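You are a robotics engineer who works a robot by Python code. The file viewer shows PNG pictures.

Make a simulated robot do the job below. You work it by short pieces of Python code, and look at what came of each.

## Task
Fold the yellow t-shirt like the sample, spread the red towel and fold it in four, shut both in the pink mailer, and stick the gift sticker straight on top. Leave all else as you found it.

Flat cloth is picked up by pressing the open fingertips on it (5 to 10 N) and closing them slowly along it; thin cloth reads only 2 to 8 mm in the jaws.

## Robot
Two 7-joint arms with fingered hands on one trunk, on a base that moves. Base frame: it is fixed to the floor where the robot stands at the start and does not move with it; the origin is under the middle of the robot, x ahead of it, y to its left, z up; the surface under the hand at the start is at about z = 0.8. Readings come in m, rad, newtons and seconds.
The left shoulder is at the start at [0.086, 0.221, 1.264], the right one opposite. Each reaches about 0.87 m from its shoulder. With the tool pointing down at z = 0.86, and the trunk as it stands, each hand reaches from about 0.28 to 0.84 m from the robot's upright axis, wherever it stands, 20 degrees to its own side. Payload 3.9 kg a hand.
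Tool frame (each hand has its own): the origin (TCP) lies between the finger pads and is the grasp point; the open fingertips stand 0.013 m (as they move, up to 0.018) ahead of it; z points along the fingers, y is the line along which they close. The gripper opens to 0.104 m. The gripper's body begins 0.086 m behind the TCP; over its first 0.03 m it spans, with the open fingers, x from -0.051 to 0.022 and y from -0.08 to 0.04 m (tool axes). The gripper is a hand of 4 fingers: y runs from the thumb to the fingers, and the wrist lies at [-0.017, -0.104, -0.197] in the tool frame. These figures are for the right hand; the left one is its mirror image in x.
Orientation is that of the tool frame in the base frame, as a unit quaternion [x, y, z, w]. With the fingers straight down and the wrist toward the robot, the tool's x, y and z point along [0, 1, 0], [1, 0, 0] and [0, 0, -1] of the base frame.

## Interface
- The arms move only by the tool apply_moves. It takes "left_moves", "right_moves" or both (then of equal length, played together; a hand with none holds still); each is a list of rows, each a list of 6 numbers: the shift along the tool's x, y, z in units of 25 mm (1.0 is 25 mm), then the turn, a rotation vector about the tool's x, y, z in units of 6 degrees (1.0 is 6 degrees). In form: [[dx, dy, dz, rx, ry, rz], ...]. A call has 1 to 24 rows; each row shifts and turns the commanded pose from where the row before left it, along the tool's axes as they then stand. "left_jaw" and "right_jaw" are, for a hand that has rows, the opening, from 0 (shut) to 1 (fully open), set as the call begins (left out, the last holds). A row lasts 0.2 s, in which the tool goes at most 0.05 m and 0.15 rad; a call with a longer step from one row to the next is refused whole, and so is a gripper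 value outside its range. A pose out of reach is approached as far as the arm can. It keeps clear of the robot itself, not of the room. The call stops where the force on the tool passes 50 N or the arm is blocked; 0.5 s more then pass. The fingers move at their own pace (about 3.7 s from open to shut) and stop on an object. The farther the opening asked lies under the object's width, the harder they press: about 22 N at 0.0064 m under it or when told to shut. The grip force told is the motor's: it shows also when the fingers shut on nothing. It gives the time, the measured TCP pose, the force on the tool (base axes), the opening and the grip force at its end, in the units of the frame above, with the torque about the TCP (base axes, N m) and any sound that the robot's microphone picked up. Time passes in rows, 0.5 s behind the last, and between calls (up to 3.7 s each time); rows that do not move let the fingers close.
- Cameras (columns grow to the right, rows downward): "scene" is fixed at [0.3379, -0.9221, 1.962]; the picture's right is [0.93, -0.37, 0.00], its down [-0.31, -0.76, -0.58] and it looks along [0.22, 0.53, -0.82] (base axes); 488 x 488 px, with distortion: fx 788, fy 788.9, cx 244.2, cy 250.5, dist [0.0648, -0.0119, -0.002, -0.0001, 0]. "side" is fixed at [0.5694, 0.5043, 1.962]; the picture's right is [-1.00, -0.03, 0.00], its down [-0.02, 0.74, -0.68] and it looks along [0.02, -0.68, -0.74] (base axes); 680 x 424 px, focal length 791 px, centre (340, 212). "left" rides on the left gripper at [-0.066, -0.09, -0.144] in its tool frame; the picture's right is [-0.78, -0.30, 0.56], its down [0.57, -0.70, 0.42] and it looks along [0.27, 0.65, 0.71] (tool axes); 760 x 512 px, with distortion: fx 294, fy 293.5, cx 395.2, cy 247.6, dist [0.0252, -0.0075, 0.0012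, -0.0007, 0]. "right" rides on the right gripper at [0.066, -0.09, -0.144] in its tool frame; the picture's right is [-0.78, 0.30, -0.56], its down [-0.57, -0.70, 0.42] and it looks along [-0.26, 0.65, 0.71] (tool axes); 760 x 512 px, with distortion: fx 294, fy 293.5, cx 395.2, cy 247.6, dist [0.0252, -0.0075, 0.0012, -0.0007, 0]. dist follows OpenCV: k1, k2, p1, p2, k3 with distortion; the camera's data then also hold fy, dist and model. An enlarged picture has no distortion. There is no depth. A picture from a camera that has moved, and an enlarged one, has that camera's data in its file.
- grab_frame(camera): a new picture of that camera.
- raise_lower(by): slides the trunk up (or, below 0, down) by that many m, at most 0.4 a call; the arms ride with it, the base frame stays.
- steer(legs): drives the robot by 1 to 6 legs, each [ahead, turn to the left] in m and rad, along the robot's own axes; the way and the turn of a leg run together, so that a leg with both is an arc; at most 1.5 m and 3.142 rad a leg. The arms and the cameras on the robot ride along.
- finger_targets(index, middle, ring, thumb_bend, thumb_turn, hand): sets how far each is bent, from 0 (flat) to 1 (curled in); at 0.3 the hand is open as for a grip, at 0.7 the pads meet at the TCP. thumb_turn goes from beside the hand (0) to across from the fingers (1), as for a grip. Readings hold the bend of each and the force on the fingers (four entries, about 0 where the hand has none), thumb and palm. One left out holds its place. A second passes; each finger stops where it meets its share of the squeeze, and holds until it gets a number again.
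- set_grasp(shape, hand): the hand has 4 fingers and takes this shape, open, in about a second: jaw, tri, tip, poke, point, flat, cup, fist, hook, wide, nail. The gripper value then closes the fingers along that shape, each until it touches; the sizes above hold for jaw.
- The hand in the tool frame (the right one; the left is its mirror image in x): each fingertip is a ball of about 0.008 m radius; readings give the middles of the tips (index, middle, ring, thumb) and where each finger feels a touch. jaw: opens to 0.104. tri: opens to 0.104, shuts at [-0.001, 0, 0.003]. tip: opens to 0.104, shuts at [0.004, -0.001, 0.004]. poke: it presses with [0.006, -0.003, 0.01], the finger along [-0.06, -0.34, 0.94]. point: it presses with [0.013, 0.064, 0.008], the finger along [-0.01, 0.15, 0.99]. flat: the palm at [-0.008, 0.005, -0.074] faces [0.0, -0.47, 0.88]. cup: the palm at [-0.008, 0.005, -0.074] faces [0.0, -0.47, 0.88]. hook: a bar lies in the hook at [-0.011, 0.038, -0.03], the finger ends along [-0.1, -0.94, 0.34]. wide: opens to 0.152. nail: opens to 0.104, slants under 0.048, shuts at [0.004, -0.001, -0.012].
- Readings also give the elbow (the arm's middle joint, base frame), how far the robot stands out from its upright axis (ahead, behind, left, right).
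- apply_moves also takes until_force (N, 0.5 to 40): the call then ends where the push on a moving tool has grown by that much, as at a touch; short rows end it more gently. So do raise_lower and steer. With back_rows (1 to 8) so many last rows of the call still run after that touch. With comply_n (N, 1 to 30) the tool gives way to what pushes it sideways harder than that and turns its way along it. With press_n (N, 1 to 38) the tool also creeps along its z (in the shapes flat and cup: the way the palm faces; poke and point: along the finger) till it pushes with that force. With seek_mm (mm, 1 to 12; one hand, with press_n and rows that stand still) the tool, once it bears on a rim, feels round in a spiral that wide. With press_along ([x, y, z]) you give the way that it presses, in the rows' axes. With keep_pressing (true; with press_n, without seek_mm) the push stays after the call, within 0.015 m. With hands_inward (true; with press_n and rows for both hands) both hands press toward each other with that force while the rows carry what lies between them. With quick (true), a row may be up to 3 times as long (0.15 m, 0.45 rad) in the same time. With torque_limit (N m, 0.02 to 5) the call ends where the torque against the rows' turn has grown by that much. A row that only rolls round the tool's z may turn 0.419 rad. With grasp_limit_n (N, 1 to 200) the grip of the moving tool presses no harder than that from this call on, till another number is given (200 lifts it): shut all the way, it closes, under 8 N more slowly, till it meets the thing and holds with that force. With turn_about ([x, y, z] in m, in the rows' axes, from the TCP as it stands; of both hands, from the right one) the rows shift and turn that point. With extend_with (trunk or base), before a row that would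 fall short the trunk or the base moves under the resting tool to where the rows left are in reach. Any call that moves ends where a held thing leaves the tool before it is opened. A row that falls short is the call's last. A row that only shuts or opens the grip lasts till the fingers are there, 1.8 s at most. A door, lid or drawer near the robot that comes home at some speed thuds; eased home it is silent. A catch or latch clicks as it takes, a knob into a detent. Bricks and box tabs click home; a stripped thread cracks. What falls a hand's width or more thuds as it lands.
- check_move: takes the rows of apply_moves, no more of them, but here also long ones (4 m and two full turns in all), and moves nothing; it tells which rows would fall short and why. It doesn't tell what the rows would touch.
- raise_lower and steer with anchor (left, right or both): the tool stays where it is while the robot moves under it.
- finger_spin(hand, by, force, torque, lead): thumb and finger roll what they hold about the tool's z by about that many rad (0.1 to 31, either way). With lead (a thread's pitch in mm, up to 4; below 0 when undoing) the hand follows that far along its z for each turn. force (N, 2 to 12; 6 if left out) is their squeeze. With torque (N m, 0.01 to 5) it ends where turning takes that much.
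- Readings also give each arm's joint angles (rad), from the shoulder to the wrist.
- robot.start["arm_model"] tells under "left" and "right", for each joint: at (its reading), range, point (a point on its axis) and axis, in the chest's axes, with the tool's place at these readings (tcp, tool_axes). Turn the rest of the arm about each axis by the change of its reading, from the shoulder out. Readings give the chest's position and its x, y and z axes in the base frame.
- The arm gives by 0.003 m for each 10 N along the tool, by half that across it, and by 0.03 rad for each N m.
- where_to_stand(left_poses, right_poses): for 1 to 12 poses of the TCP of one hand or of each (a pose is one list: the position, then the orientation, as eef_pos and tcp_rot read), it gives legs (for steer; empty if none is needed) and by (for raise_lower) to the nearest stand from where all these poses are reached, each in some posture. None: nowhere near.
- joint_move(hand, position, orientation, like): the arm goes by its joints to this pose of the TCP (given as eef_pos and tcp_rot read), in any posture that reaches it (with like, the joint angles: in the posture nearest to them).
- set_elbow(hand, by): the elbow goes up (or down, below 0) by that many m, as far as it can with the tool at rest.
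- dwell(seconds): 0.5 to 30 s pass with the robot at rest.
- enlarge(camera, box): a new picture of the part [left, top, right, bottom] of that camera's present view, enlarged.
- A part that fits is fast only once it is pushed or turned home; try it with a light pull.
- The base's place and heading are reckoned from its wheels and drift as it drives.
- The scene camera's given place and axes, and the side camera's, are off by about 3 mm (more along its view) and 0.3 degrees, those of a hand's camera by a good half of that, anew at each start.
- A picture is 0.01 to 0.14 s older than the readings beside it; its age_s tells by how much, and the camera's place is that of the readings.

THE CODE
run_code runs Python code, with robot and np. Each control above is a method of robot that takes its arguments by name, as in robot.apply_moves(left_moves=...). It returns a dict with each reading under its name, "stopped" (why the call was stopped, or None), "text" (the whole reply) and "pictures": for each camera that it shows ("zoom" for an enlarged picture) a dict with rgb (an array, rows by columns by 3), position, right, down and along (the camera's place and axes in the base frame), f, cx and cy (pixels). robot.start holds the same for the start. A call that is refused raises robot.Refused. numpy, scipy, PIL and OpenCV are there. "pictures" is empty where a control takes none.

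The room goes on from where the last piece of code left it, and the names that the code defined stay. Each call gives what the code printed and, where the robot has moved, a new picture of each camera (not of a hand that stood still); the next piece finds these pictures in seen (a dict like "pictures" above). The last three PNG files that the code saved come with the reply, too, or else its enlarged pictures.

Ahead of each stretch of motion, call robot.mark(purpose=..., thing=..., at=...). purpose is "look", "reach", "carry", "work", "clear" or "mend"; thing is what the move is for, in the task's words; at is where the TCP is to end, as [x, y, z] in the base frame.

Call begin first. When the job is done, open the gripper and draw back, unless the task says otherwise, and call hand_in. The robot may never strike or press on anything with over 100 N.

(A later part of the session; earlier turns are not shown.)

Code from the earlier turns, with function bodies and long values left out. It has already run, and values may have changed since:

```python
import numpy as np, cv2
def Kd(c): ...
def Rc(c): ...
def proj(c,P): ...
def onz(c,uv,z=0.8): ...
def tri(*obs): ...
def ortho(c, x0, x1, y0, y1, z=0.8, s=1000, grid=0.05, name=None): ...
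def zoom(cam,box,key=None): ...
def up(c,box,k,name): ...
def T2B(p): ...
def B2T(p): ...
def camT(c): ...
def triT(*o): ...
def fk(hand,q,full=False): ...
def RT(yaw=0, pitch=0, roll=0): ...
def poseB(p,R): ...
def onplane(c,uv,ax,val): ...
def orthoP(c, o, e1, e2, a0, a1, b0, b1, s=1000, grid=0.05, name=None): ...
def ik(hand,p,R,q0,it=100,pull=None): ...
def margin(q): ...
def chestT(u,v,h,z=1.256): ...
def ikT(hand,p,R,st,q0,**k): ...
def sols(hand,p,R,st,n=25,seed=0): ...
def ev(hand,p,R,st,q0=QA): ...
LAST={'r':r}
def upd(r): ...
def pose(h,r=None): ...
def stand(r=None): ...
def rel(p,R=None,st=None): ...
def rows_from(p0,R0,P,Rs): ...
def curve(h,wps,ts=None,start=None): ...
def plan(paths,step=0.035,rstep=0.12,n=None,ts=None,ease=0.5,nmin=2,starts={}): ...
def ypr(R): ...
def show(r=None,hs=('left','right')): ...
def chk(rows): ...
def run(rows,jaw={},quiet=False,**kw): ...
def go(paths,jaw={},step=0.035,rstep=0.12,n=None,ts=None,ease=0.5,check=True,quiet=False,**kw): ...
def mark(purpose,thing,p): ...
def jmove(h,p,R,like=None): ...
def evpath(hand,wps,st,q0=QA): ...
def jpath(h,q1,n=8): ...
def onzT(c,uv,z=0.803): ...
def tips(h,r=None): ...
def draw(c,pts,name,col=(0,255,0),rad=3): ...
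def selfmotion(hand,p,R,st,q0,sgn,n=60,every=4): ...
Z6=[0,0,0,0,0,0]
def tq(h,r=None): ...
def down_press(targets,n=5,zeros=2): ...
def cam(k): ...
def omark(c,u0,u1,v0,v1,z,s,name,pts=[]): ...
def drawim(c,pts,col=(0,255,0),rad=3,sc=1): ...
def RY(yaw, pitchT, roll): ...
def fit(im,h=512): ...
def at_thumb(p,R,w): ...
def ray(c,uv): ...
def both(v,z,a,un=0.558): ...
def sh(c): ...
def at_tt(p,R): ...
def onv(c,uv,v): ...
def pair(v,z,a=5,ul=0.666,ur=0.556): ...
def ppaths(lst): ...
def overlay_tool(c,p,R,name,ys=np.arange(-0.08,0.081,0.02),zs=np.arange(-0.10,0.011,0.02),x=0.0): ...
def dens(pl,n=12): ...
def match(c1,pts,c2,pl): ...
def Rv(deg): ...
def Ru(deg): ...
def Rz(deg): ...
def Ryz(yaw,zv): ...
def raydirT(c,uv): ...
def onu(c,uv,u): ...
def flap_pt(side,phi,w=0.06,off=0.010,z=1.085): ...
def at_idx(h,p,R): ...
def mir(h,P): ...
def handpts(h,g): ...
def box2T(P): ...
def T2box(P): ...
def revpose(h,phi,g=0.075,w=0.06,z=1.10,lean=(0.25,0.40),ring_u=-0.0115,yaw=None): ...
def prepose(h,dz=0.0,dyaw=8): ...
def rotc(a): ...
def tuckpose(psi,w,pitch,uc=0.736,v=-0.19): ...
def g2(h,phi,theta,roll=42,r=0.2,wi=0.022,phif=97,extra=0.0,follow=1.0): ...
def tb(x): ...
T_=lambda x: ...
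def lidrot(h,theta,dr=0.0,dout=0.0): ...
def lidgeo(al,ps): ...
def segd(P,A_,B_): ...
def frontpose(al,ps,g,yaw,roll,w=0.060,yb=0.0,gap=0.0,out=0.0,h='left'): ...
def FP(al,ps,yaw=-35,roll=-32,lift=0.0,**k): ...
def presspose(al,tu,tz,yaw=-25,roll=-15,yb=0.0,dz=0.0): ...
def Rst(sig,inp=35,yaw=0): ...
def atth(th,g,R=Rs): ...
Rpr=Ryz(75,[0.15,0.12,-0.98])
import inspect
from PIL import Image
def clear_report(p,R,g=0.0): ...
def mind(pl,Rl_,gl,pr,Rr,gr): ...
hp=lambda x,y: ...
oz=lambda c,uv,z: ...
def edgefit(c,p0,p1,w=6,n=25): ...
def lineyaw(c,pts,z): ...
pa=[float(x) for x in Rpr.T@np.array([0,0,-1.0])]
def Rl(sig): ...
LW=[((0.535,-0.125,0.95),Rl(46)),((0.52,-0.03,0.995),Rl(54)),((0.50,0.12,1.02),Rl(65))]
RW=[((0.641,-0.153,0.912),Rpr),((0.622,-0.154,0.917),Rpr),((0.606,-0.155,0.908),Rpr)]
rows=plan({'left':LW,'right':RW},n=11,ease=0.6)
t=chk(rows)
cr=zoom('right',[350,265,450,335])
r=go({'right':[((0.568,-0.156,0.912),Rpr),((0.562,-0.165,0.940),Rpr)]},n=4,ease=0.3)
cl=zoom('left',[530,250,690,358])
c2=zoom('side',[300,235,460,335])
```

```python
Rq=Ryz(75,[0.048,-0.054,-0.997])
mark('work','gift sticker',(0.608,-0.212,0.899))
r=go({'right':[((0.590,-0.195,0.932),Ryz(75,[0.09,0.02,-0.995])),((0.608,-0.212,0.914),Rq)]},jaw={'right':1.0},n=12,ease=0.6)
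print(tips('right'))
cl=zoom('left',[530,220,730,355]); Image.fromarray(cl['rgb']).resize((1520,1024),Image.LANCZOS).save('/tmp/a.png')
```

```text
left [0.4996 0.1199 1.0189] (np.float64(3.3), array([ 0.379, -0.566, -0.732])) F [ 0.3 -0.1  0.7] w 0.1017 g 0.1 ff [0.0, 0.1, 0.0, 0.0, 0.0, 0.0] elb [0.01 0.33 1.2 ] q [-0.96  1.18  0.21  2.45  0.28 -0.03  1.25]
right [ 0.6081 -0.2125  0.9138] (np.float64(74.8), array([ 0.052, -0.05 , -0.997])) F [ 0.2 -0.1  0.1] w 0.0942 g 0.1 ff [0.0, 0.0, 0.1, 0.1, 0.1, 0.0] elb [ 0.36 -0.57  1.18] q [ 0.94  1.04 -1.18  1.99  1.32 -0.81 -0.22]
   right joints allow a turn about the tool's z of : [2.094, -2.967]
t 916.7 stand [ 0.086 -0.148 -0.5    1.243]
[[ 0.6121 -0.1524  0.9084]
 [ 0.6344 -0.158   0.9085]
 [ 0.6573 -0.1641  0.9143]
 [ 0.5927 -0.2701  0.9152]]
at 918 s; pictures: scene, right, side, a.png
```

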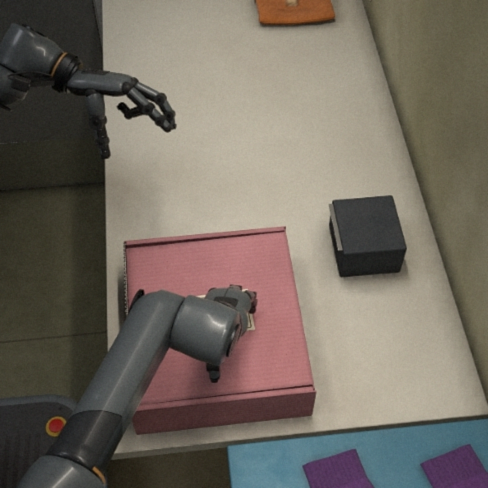

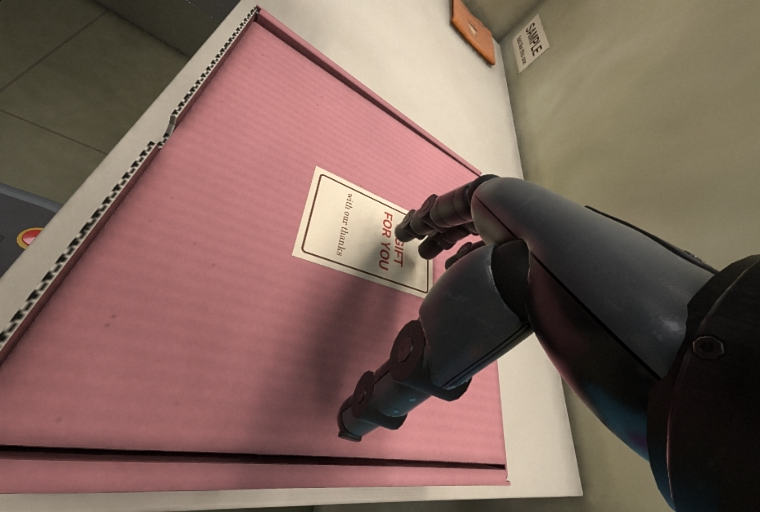

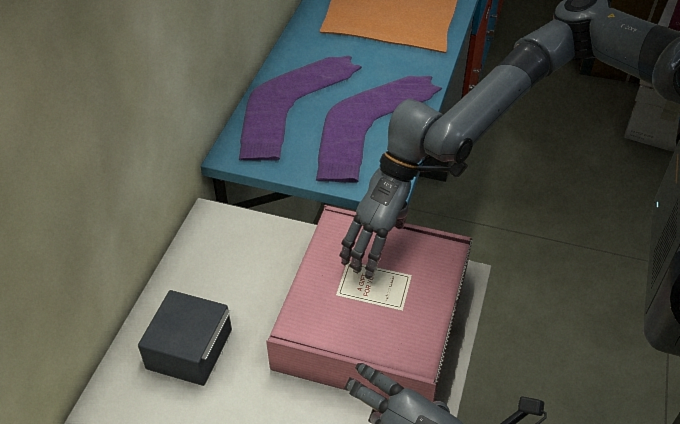

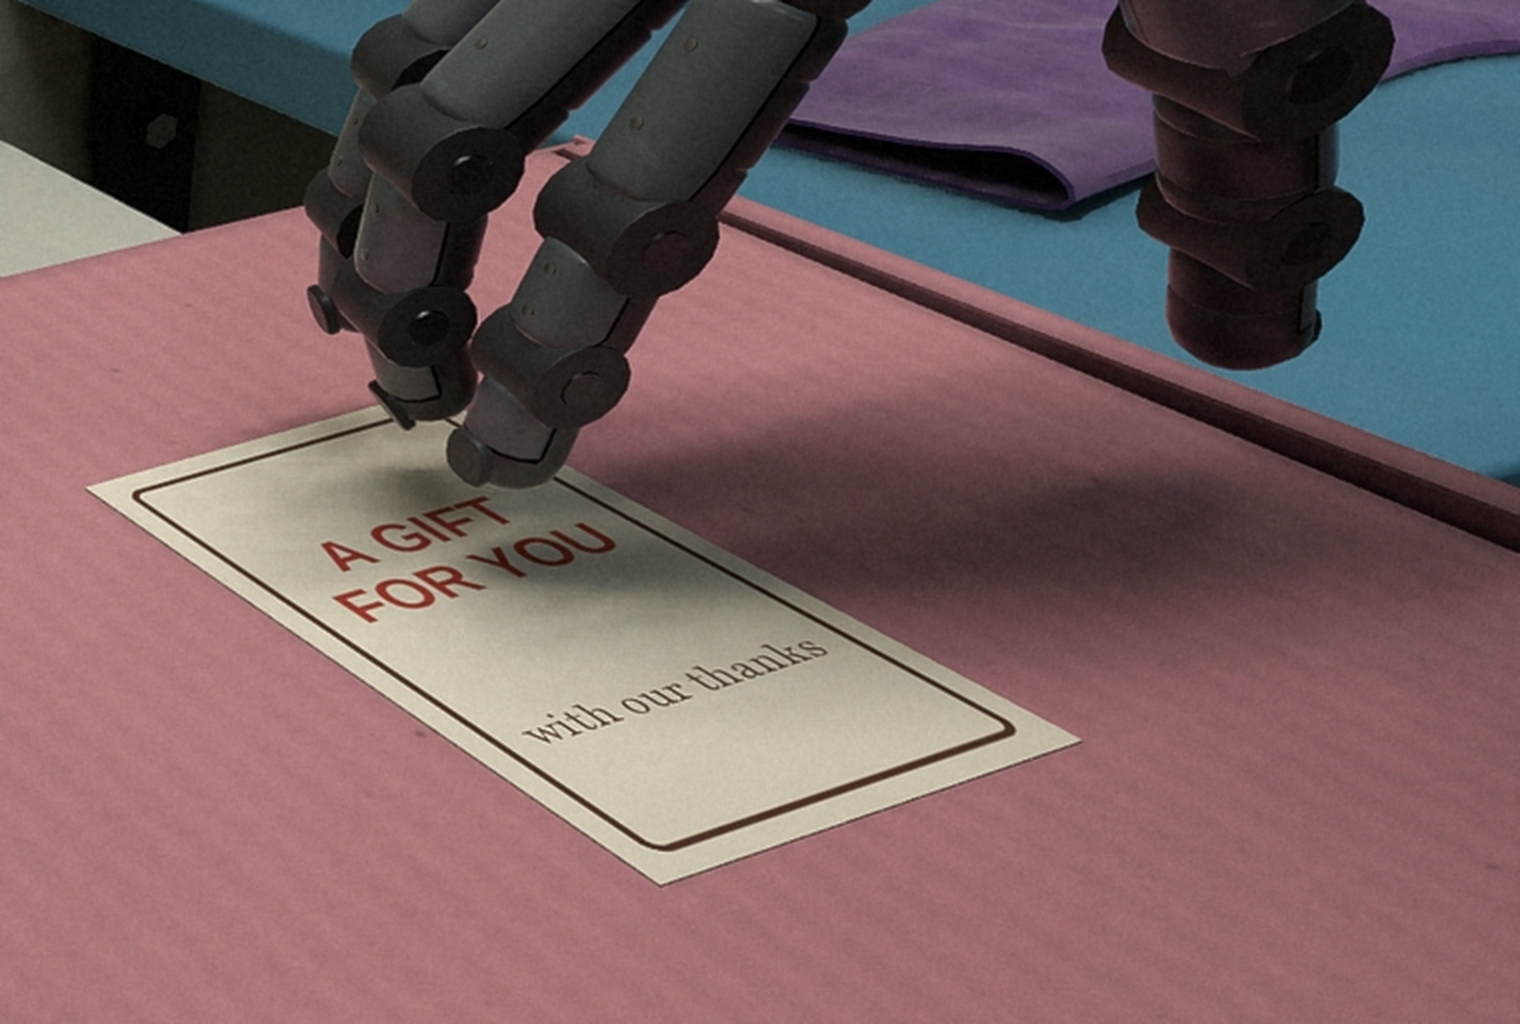

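```python
pa2=[float(x) for x in Rq.T@np.array([0,0,-1.0])]
rows=plan({'right':[((0.608,-0.212,0.901),Rq)]},n=2,ease=0)
r=run({'right':rows['right']+[Z6]*6},press_n=14,press_along=pa2)
print(tips('right'), r['right_fingertips'])
cl=zoom('left',[560,260,660,328]); Image.fromarray(cl['rgb']).resize((1140,768),Image.LANCZOS).save('/tmp/a.png')
```

```text
left [0.4976 0.1192 1.0198] (np.float64(3.3), array([ 0.379, -0.566, -0.732])) F [ 0.2 -0.   0.7] w 0.1017 g 0.0 ff [0.0, 0.0, 0.0, 0.0, 0.1, 0.0] elb [0.01 0.33 1.2 ] q [-0.96  1.18  0.21  2.45  0.28 -0.03  1.25]
right [ 0.6082 -0.2109  0.8986] (np.float64(74.9), array([ 0.062, -0.03 , -0.998])) F [-1.9 -4.5 15.3] w 0.0942 g 0.1 ff [0.1, 15.2, 0.1, 0.0, 0.0, 0.0] elb [ 0.36 -0.57  1.17] q [ 0.91  1.02 -1.19  1.96  1.3  -0.77 -0.25]
   left_mean force : [0.21, -0.13, 0.69]
   right_mean force : [-2.36, -3.05, 15.16]
   right_touch : [None, [-0.0063, 0.0628, 0.0132], None, None]
   right joints allow a turn about the tool's z of : [2.269, -2.967]
t 921.7 stand [ 0.086 -0.148 -0.5    1.243]
[[ 0.6121 -0.1507  0.8944]
 [ 0.6348 -0.1572  0.8943]
 [ 0.6572 -0.1624  0.9005]
 [ 0.593  -0.2686  0.8987]] [[0.0121, 0.0592, 0.0026], [-0.0115, 0.0588, 0.0044], [-0.0348, 0.0595, -0.0003], [-0.0002, -0.0597, 0.0007]]
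at 923 s; pictures: scene, right, side, a.png
```

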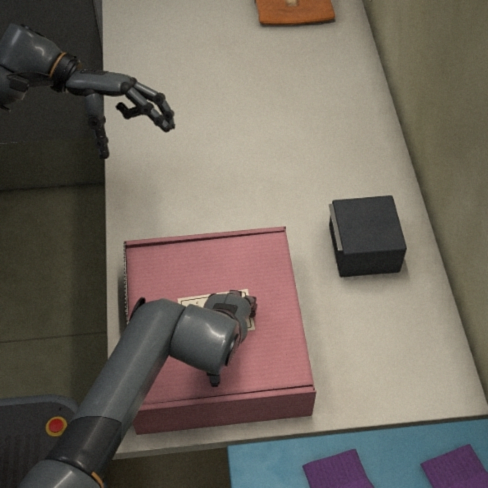

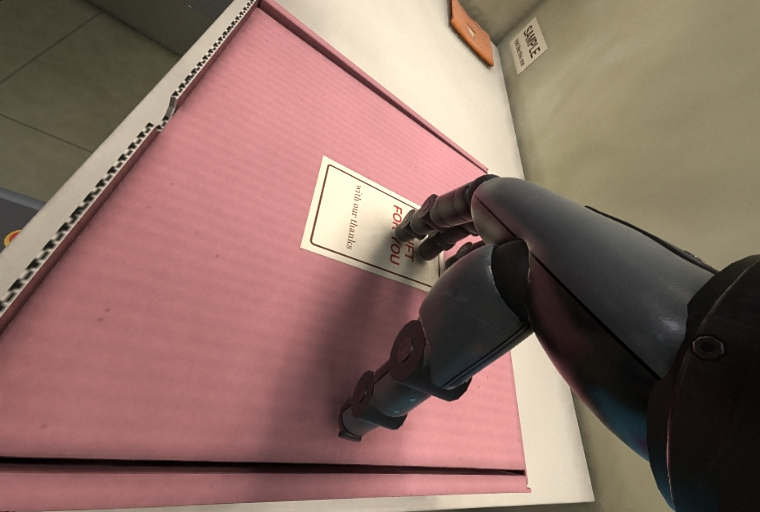

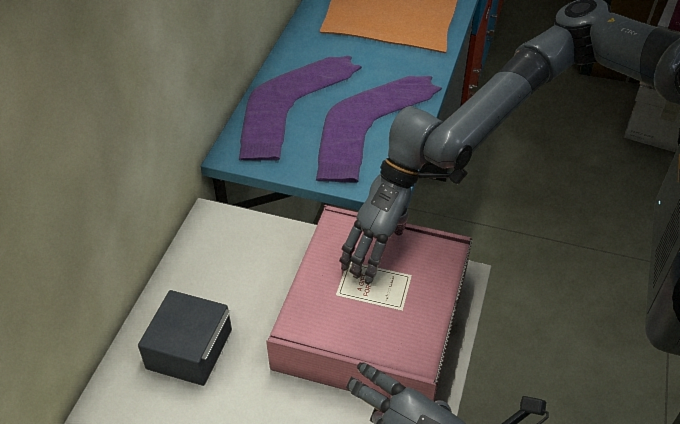

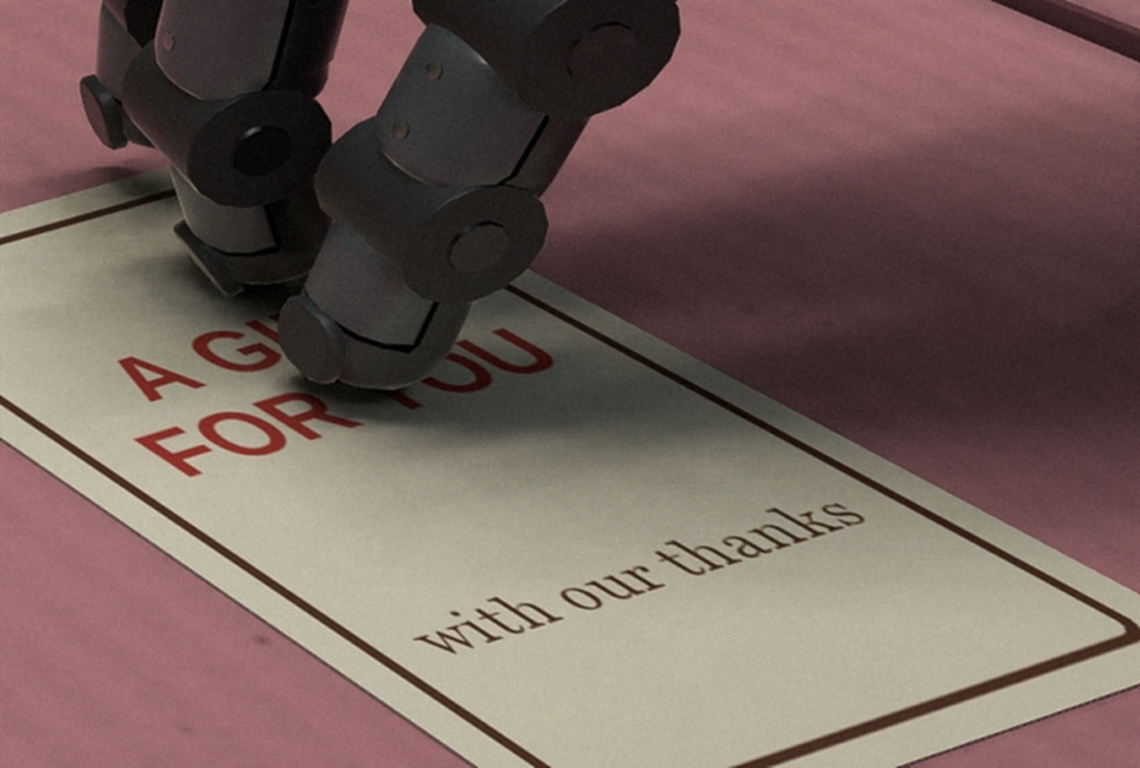

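```python
mark('work','gift sticker',(0.607,-0.211,0.899))
r=run({'right':[[0,0,0,0,-0.5,0]]*2+[Z6]*5},press_n=12,press_along=pa2,turn_about=[0.0,0.06,0.012])
print(tips('right'))
```

```text
left [0.4985 0.1196 1.0196] (np.float64(3.3), array([ 0.379, -0.566, -0.732])) F [ 0.2 -0.3  0.6] w 0.1017 g 0.1 ff [0.1, 0.0, 0.1, 0.1, 0.1, 0.1] elb [0.01 0.33 1.2 ] q [-0.96  1.18  0.21  2.45  0.28 -0.03  1.25]
right [ 0.6073 -0.2105  0.898 ] (np.float64(75.1), array([ 0.16 , -0.063, -0.985])) F [ 0.4 -3.  11.9] w 0.0961 g 0.1 ff [3.1, 8.6, 0.0, 0.0, 0.1, 0.0] elb [ 0.36 -0.58  1.17] q [ 0.88  1.03 -1.22  2.03  1.1  -0.74 -0.16]
   left_mean force : [0.21, -0.21, 0.6]
   right_mean force : [-1.28, -3.42, 11.6]
   right_touch : [[0.0125, 0.0569, 0.009], [-0.0076, 0.0646, 0.012], None, None]
   right joints allow a turn about the tool's z of : [2.443, -3.142]
t 926.0 stand [ 0.086 -0.148 -0.5    1.243]
[[ 0.6107 -0.1525  0.8919]
 [ 0.6336 -0.1546  0.8945]
 [ 0.6557 -0.1617  0.9031]
 [ 0.5923 -0.2683  0.8985]]
at 926 s; pictures: scene, right, side
```

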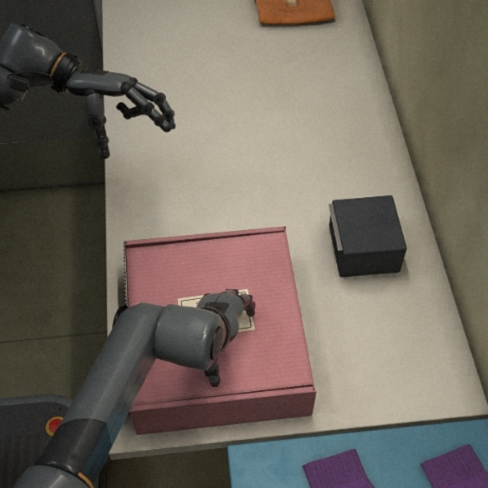

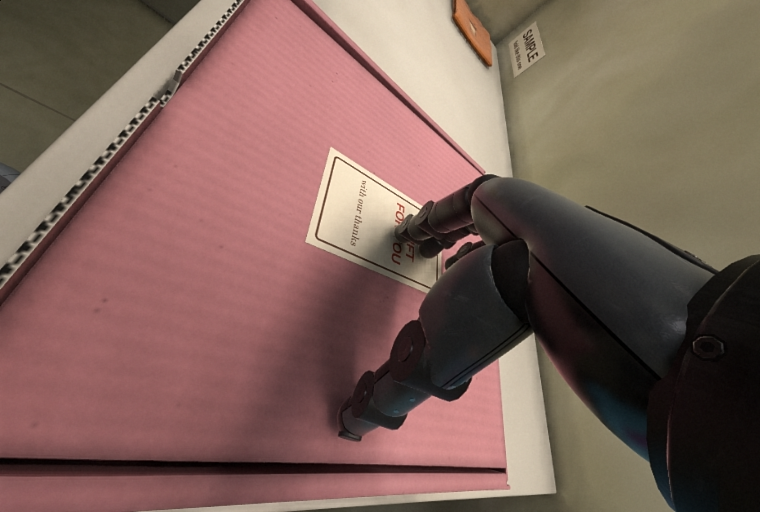

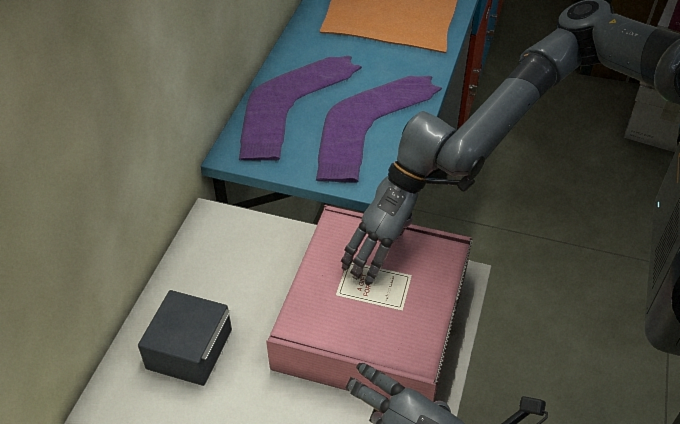

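```python
pa3=[float(x) for x in pose('right')[1].T@np.array([0,0,-1.0])]
r=run({'right':[[0,0,0,0,-0.5,0]]*2+[Z6]*4},press_n=12,press_along=pa3,turn_about=[0.012,0.058,0.010])
print(tips('right'))
```

```text
left [0.4986 0.1195 1.0195] (np.float64(3.3), array([ 0.379, -0.566, -0.732])) F [ 0.2 -0.1  0.8] w 0.1017 g 0.1 ff [0.0, 0.0, 0.0, 0.1, 0.0, 0.1] elb [0.01 0.33 1.2 ] q [-0.96  1.18  0.21  2.45  0.28 -0.03  1.25]
right [ 0.6062 -0.2097  0.8976] (np.float64(74.9), array([ 0.256, -0.09 , -0.963])) F [ 1.1 -2.1 11.7] w 0.0965 g 0.0 ff [8.1, 3.4, 0.1, 0.1, 0.0, 0.0] elb [ 0.35 -0.58  1.16] q [ 0.83  1.04 -1.23  2.08  0.88 -0.73 -0.07]
   left_mean force : [0.25, -0.28, 0.66]
   right_mean force : [0.76, -1.55, 11.76]
   right_touch : [[0.0137, 0.0598, 0.0065], [-0.0071, 0.0633, 0.0117], None, None]
   right joints allow a turn about the tool's z of : [2.618, -3.491]
t 930.0 stand [ 0.086 -0.148 -0.5    1.243]
[[ 0.6109 -0.1499  0.8913]
 [ 0.6336 -0.155   0.8954]
 [ 0.654  -0.1608  0.9061]
 [ 0.591  -0.2674  0.8982]]
at 930 s; pictures: scene, right, side
```

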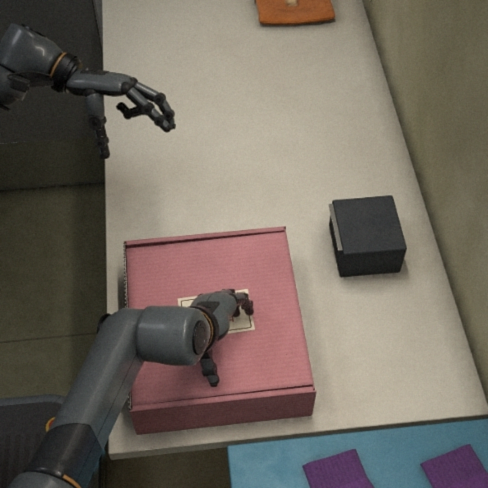

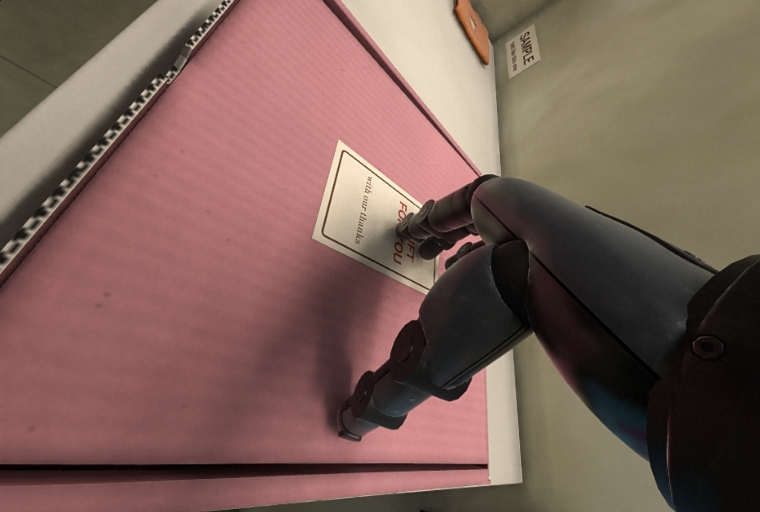

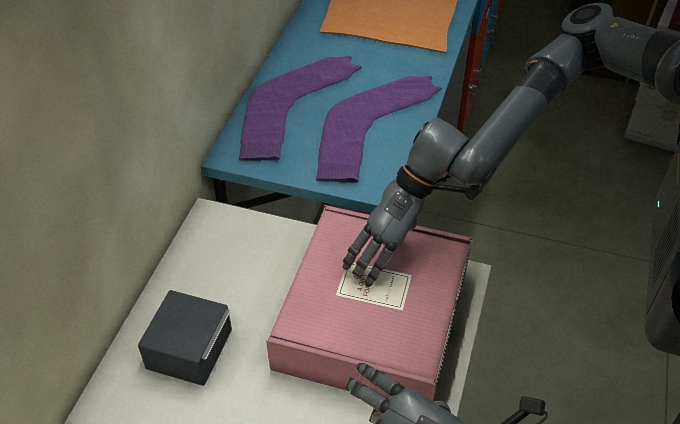

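```python
p,R=pose('right')
ok=False
for end in [((0.51,-0.40,1.05),RT(35,35,0)),((0.53,-0.40,1.04),RT(45,30,0)),((0.55,-0.36,1.04),R)]:
    W=[((0.606,-0.210,0.925),R),((0.595,-0.235,0.975),R),end]
    rows=plan({'right':W},step=0.04,ease=0.7); t=chk(rows); print(t)
    if 'would fall short' not in t: ok=True; break
if ok:
    mark('clear','pink mailer',end[0])
    r=run(rows)
    cs=zoom('scene',[110,215,335,440]); Image.fromarray(cs['rgb']).resize((976,976),Image.LANCZOS).save('/tmp/a.png')
    c2=zoom('side',[200,195,550,420]); Image.fromarray(c2['rgb']).resize((1360,848),Image.LANCZOS).save('/tmp/b.png')
    cl=zoom('left',[420,240,760,510]); Image.fromarray(cl['rgb']).resize((1140,768),Image.LANCZOS).save('/tmp/c.png')
```

```text
every row is in reach
left [0.4996 0.1199 1.0188] (np.float64(3.3), array([ 0.379, -0.566, -0.732])) F [ 0.  -0.1  0.8] w 0.1017 g 0.1 ff [0.1, 0.1, 0.0, 0.0, 0.1, 0.1] elb [0.01 0.33 1.2 ] q [-0.96  1.18  0.21  2.45  0.28 -0.03  1.25]
right [ 0.5118 -0.3987  1.0484] (np.float64(35.7), array([ 0.457,  0.31 , -0.834])) F [ 0.1 -0.3  0.5] w 0.0956 g 0.1 ff [0.1, 0.0, 0.0, 0.0, 0.0, 0.0] elb [ 0.04 -0.64  1.23] q [-0.94  1.36  0.33  2.37 -0.28  0.14  1.36]
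   right joints allow a turn about the tool's z of : [0.524, -4.538]
t 936.7 stand [ 0.086 -0.148 -0.5    1.243]
at 940 s; pictures: scene, right, side, a.png, b.png, c.png
```

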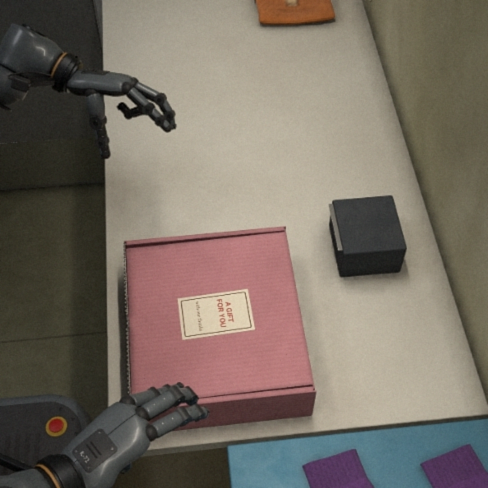

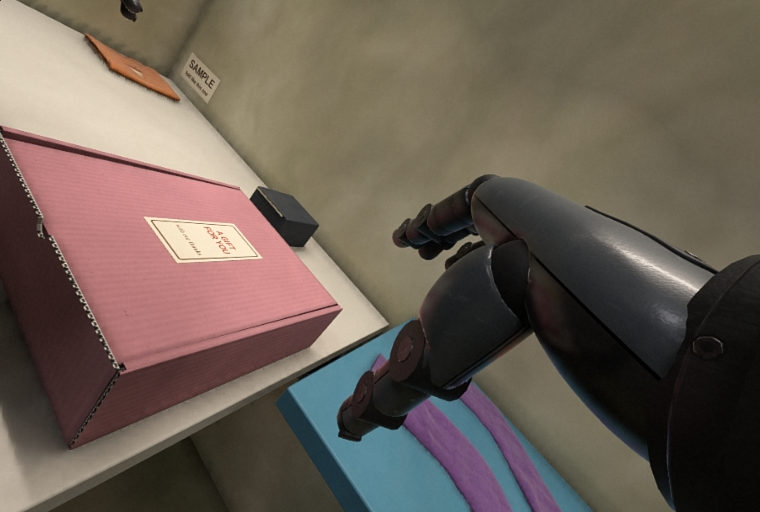

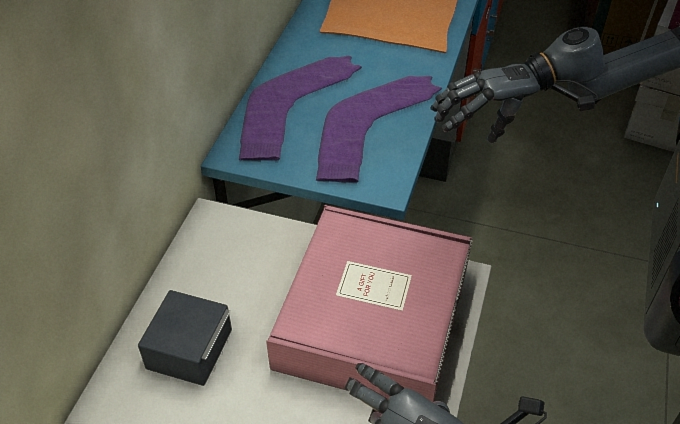

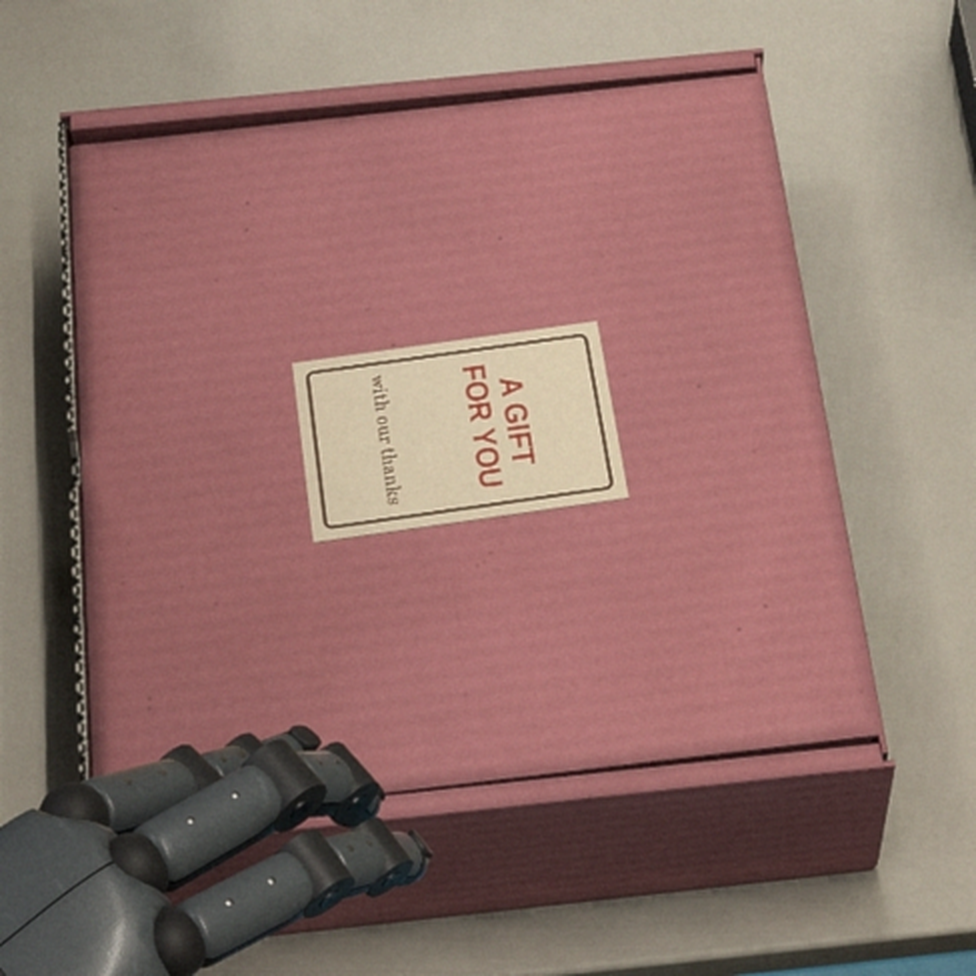

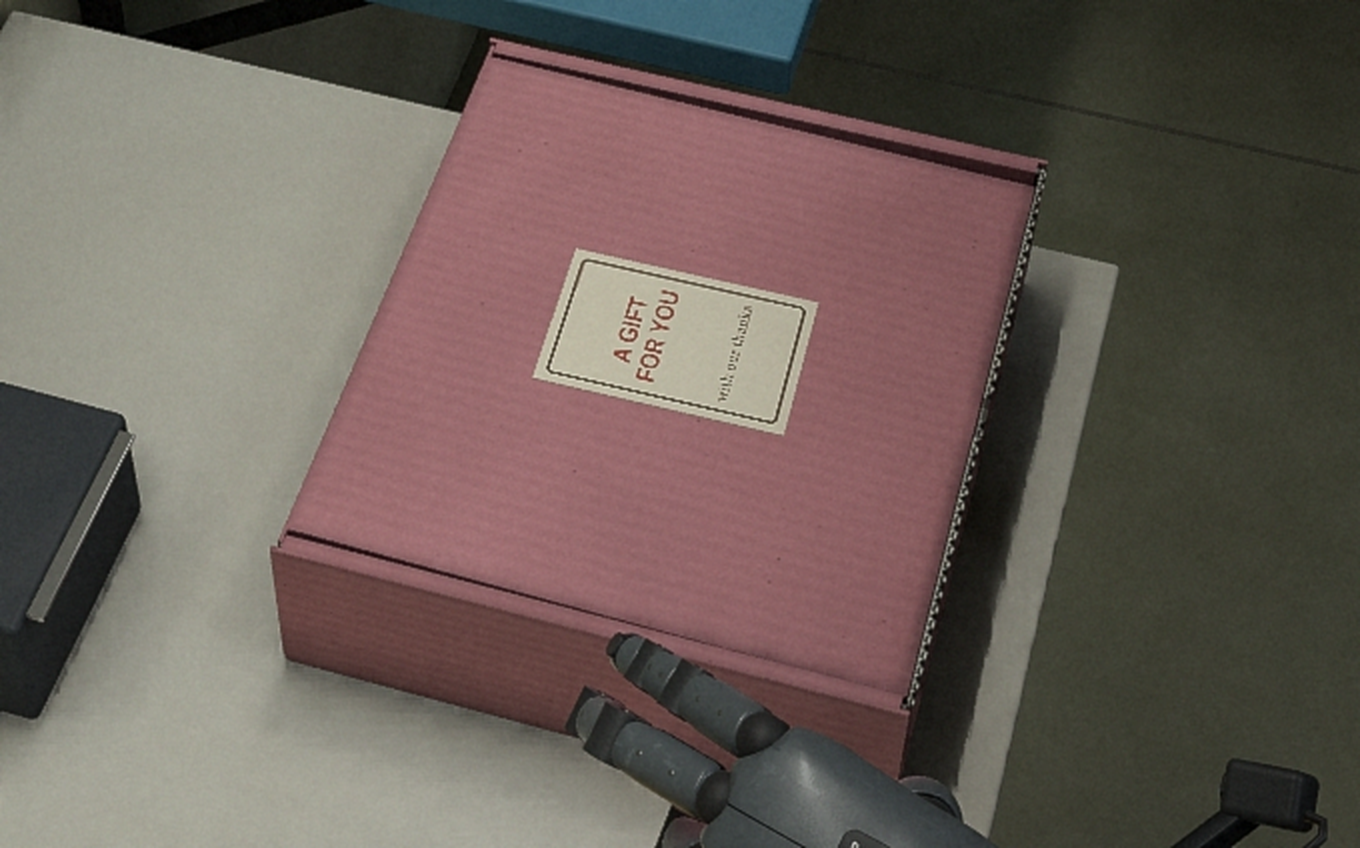

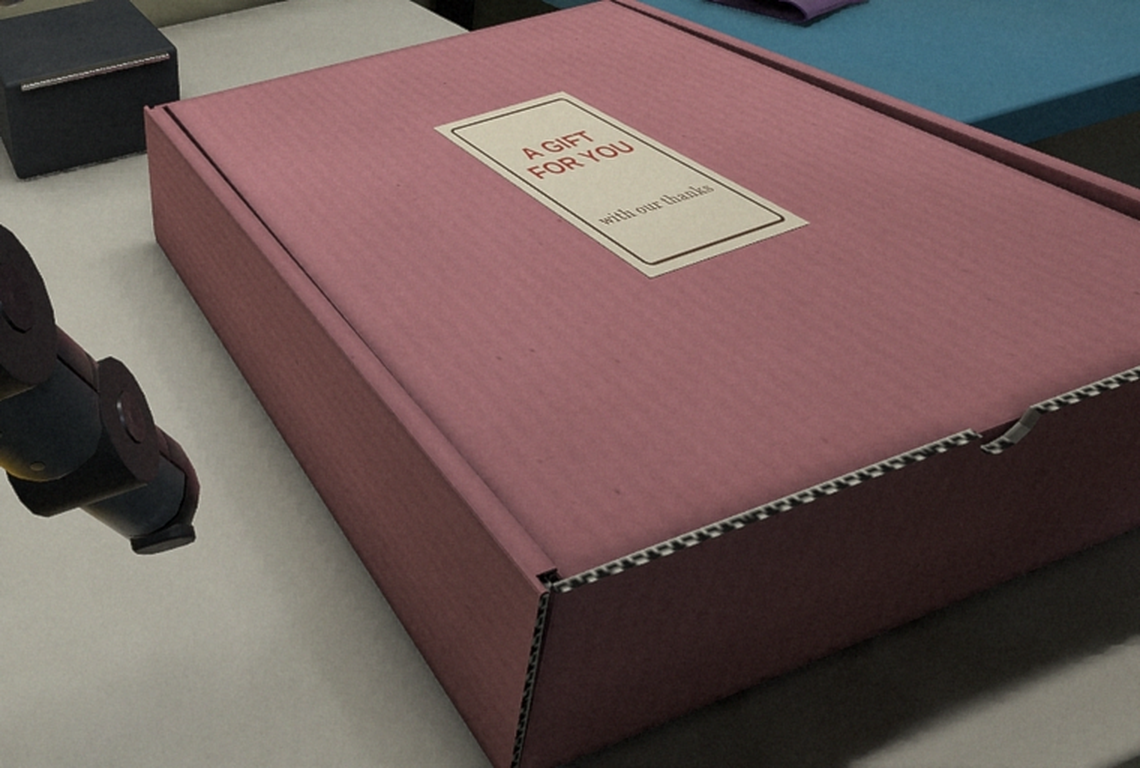

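```python
st=[oz(cs,hp(*q),z) for q,z in (((292,364),0.885),((597,321),0.887),((629,498),0.887),((313,543),0.885))]
bx=[oz(cs,hp(*q),0.888) for q in ((61,113),(763,49),(894,767))]
ang=lambda a,b: np.degrees(np.arctan2((b-a)[1],(b-a)[0]))
print('sticker centre',np.mean(st,0),'yaw',ang(st[0],st[1]),ang(st[3],st[2]))
print('box centre',(bx[0]+bx[2])/2,'yaw',ang(bx[0],bx[1]),ang(bx[2],bx[1])-90)
for k,fn in (('scene','/tmp/a.png'),('side','/tmp/b.png')):
    a=robot.start['pictures'][k]['rgb']; b=cam(k)['rgb']
    Image.fromarray(np.hstack([a,b])).save(fn)
```

```text
sticker centre [ 0.6027 -0.1525  0.886 ] yaw 2.491610110384586 2.3292332082757308
box centre [ 0.6005 -0.1489  0.888 ] yaw 0.13840860375482716 0.24674571939871726
at 943 s; pictures: a.png, b.png
```

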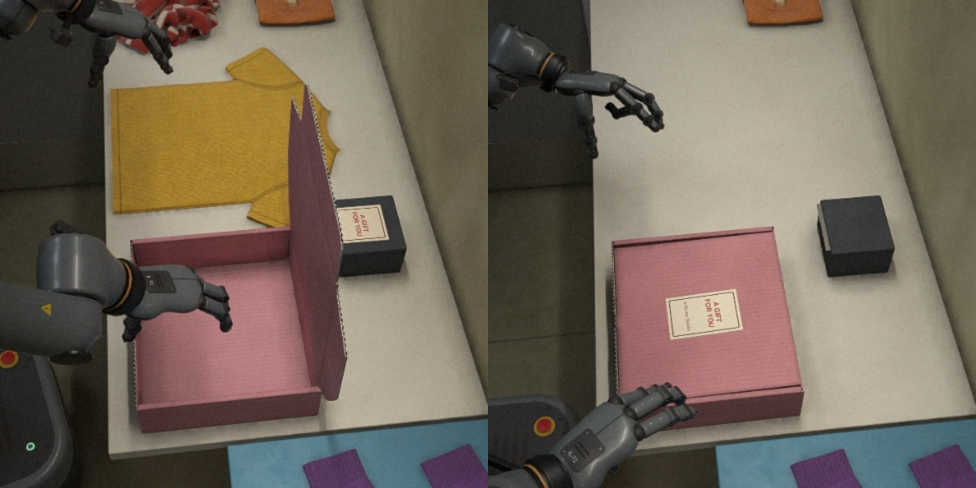

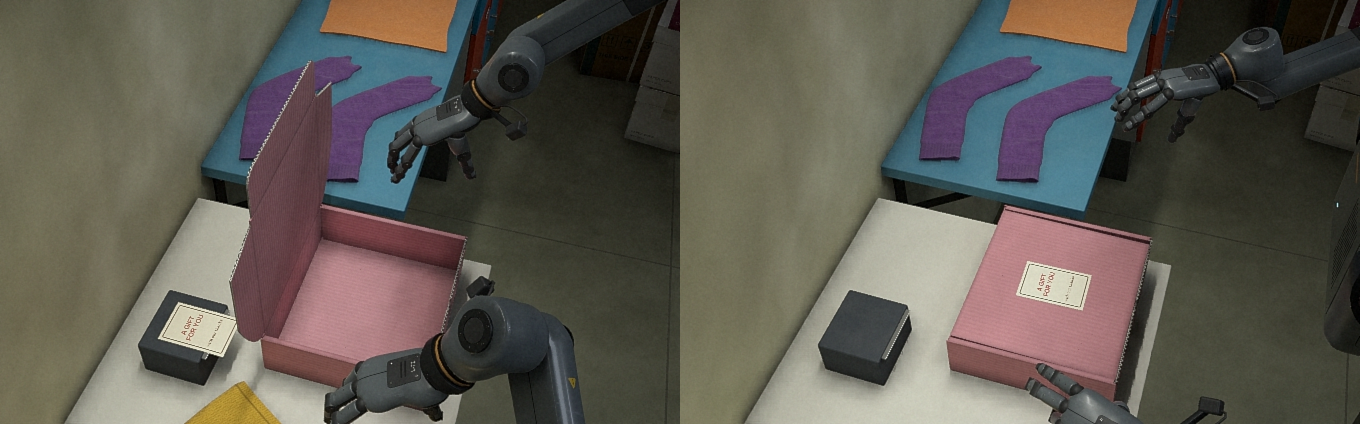

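Request:
hand_in()

```text
Handed in.
```

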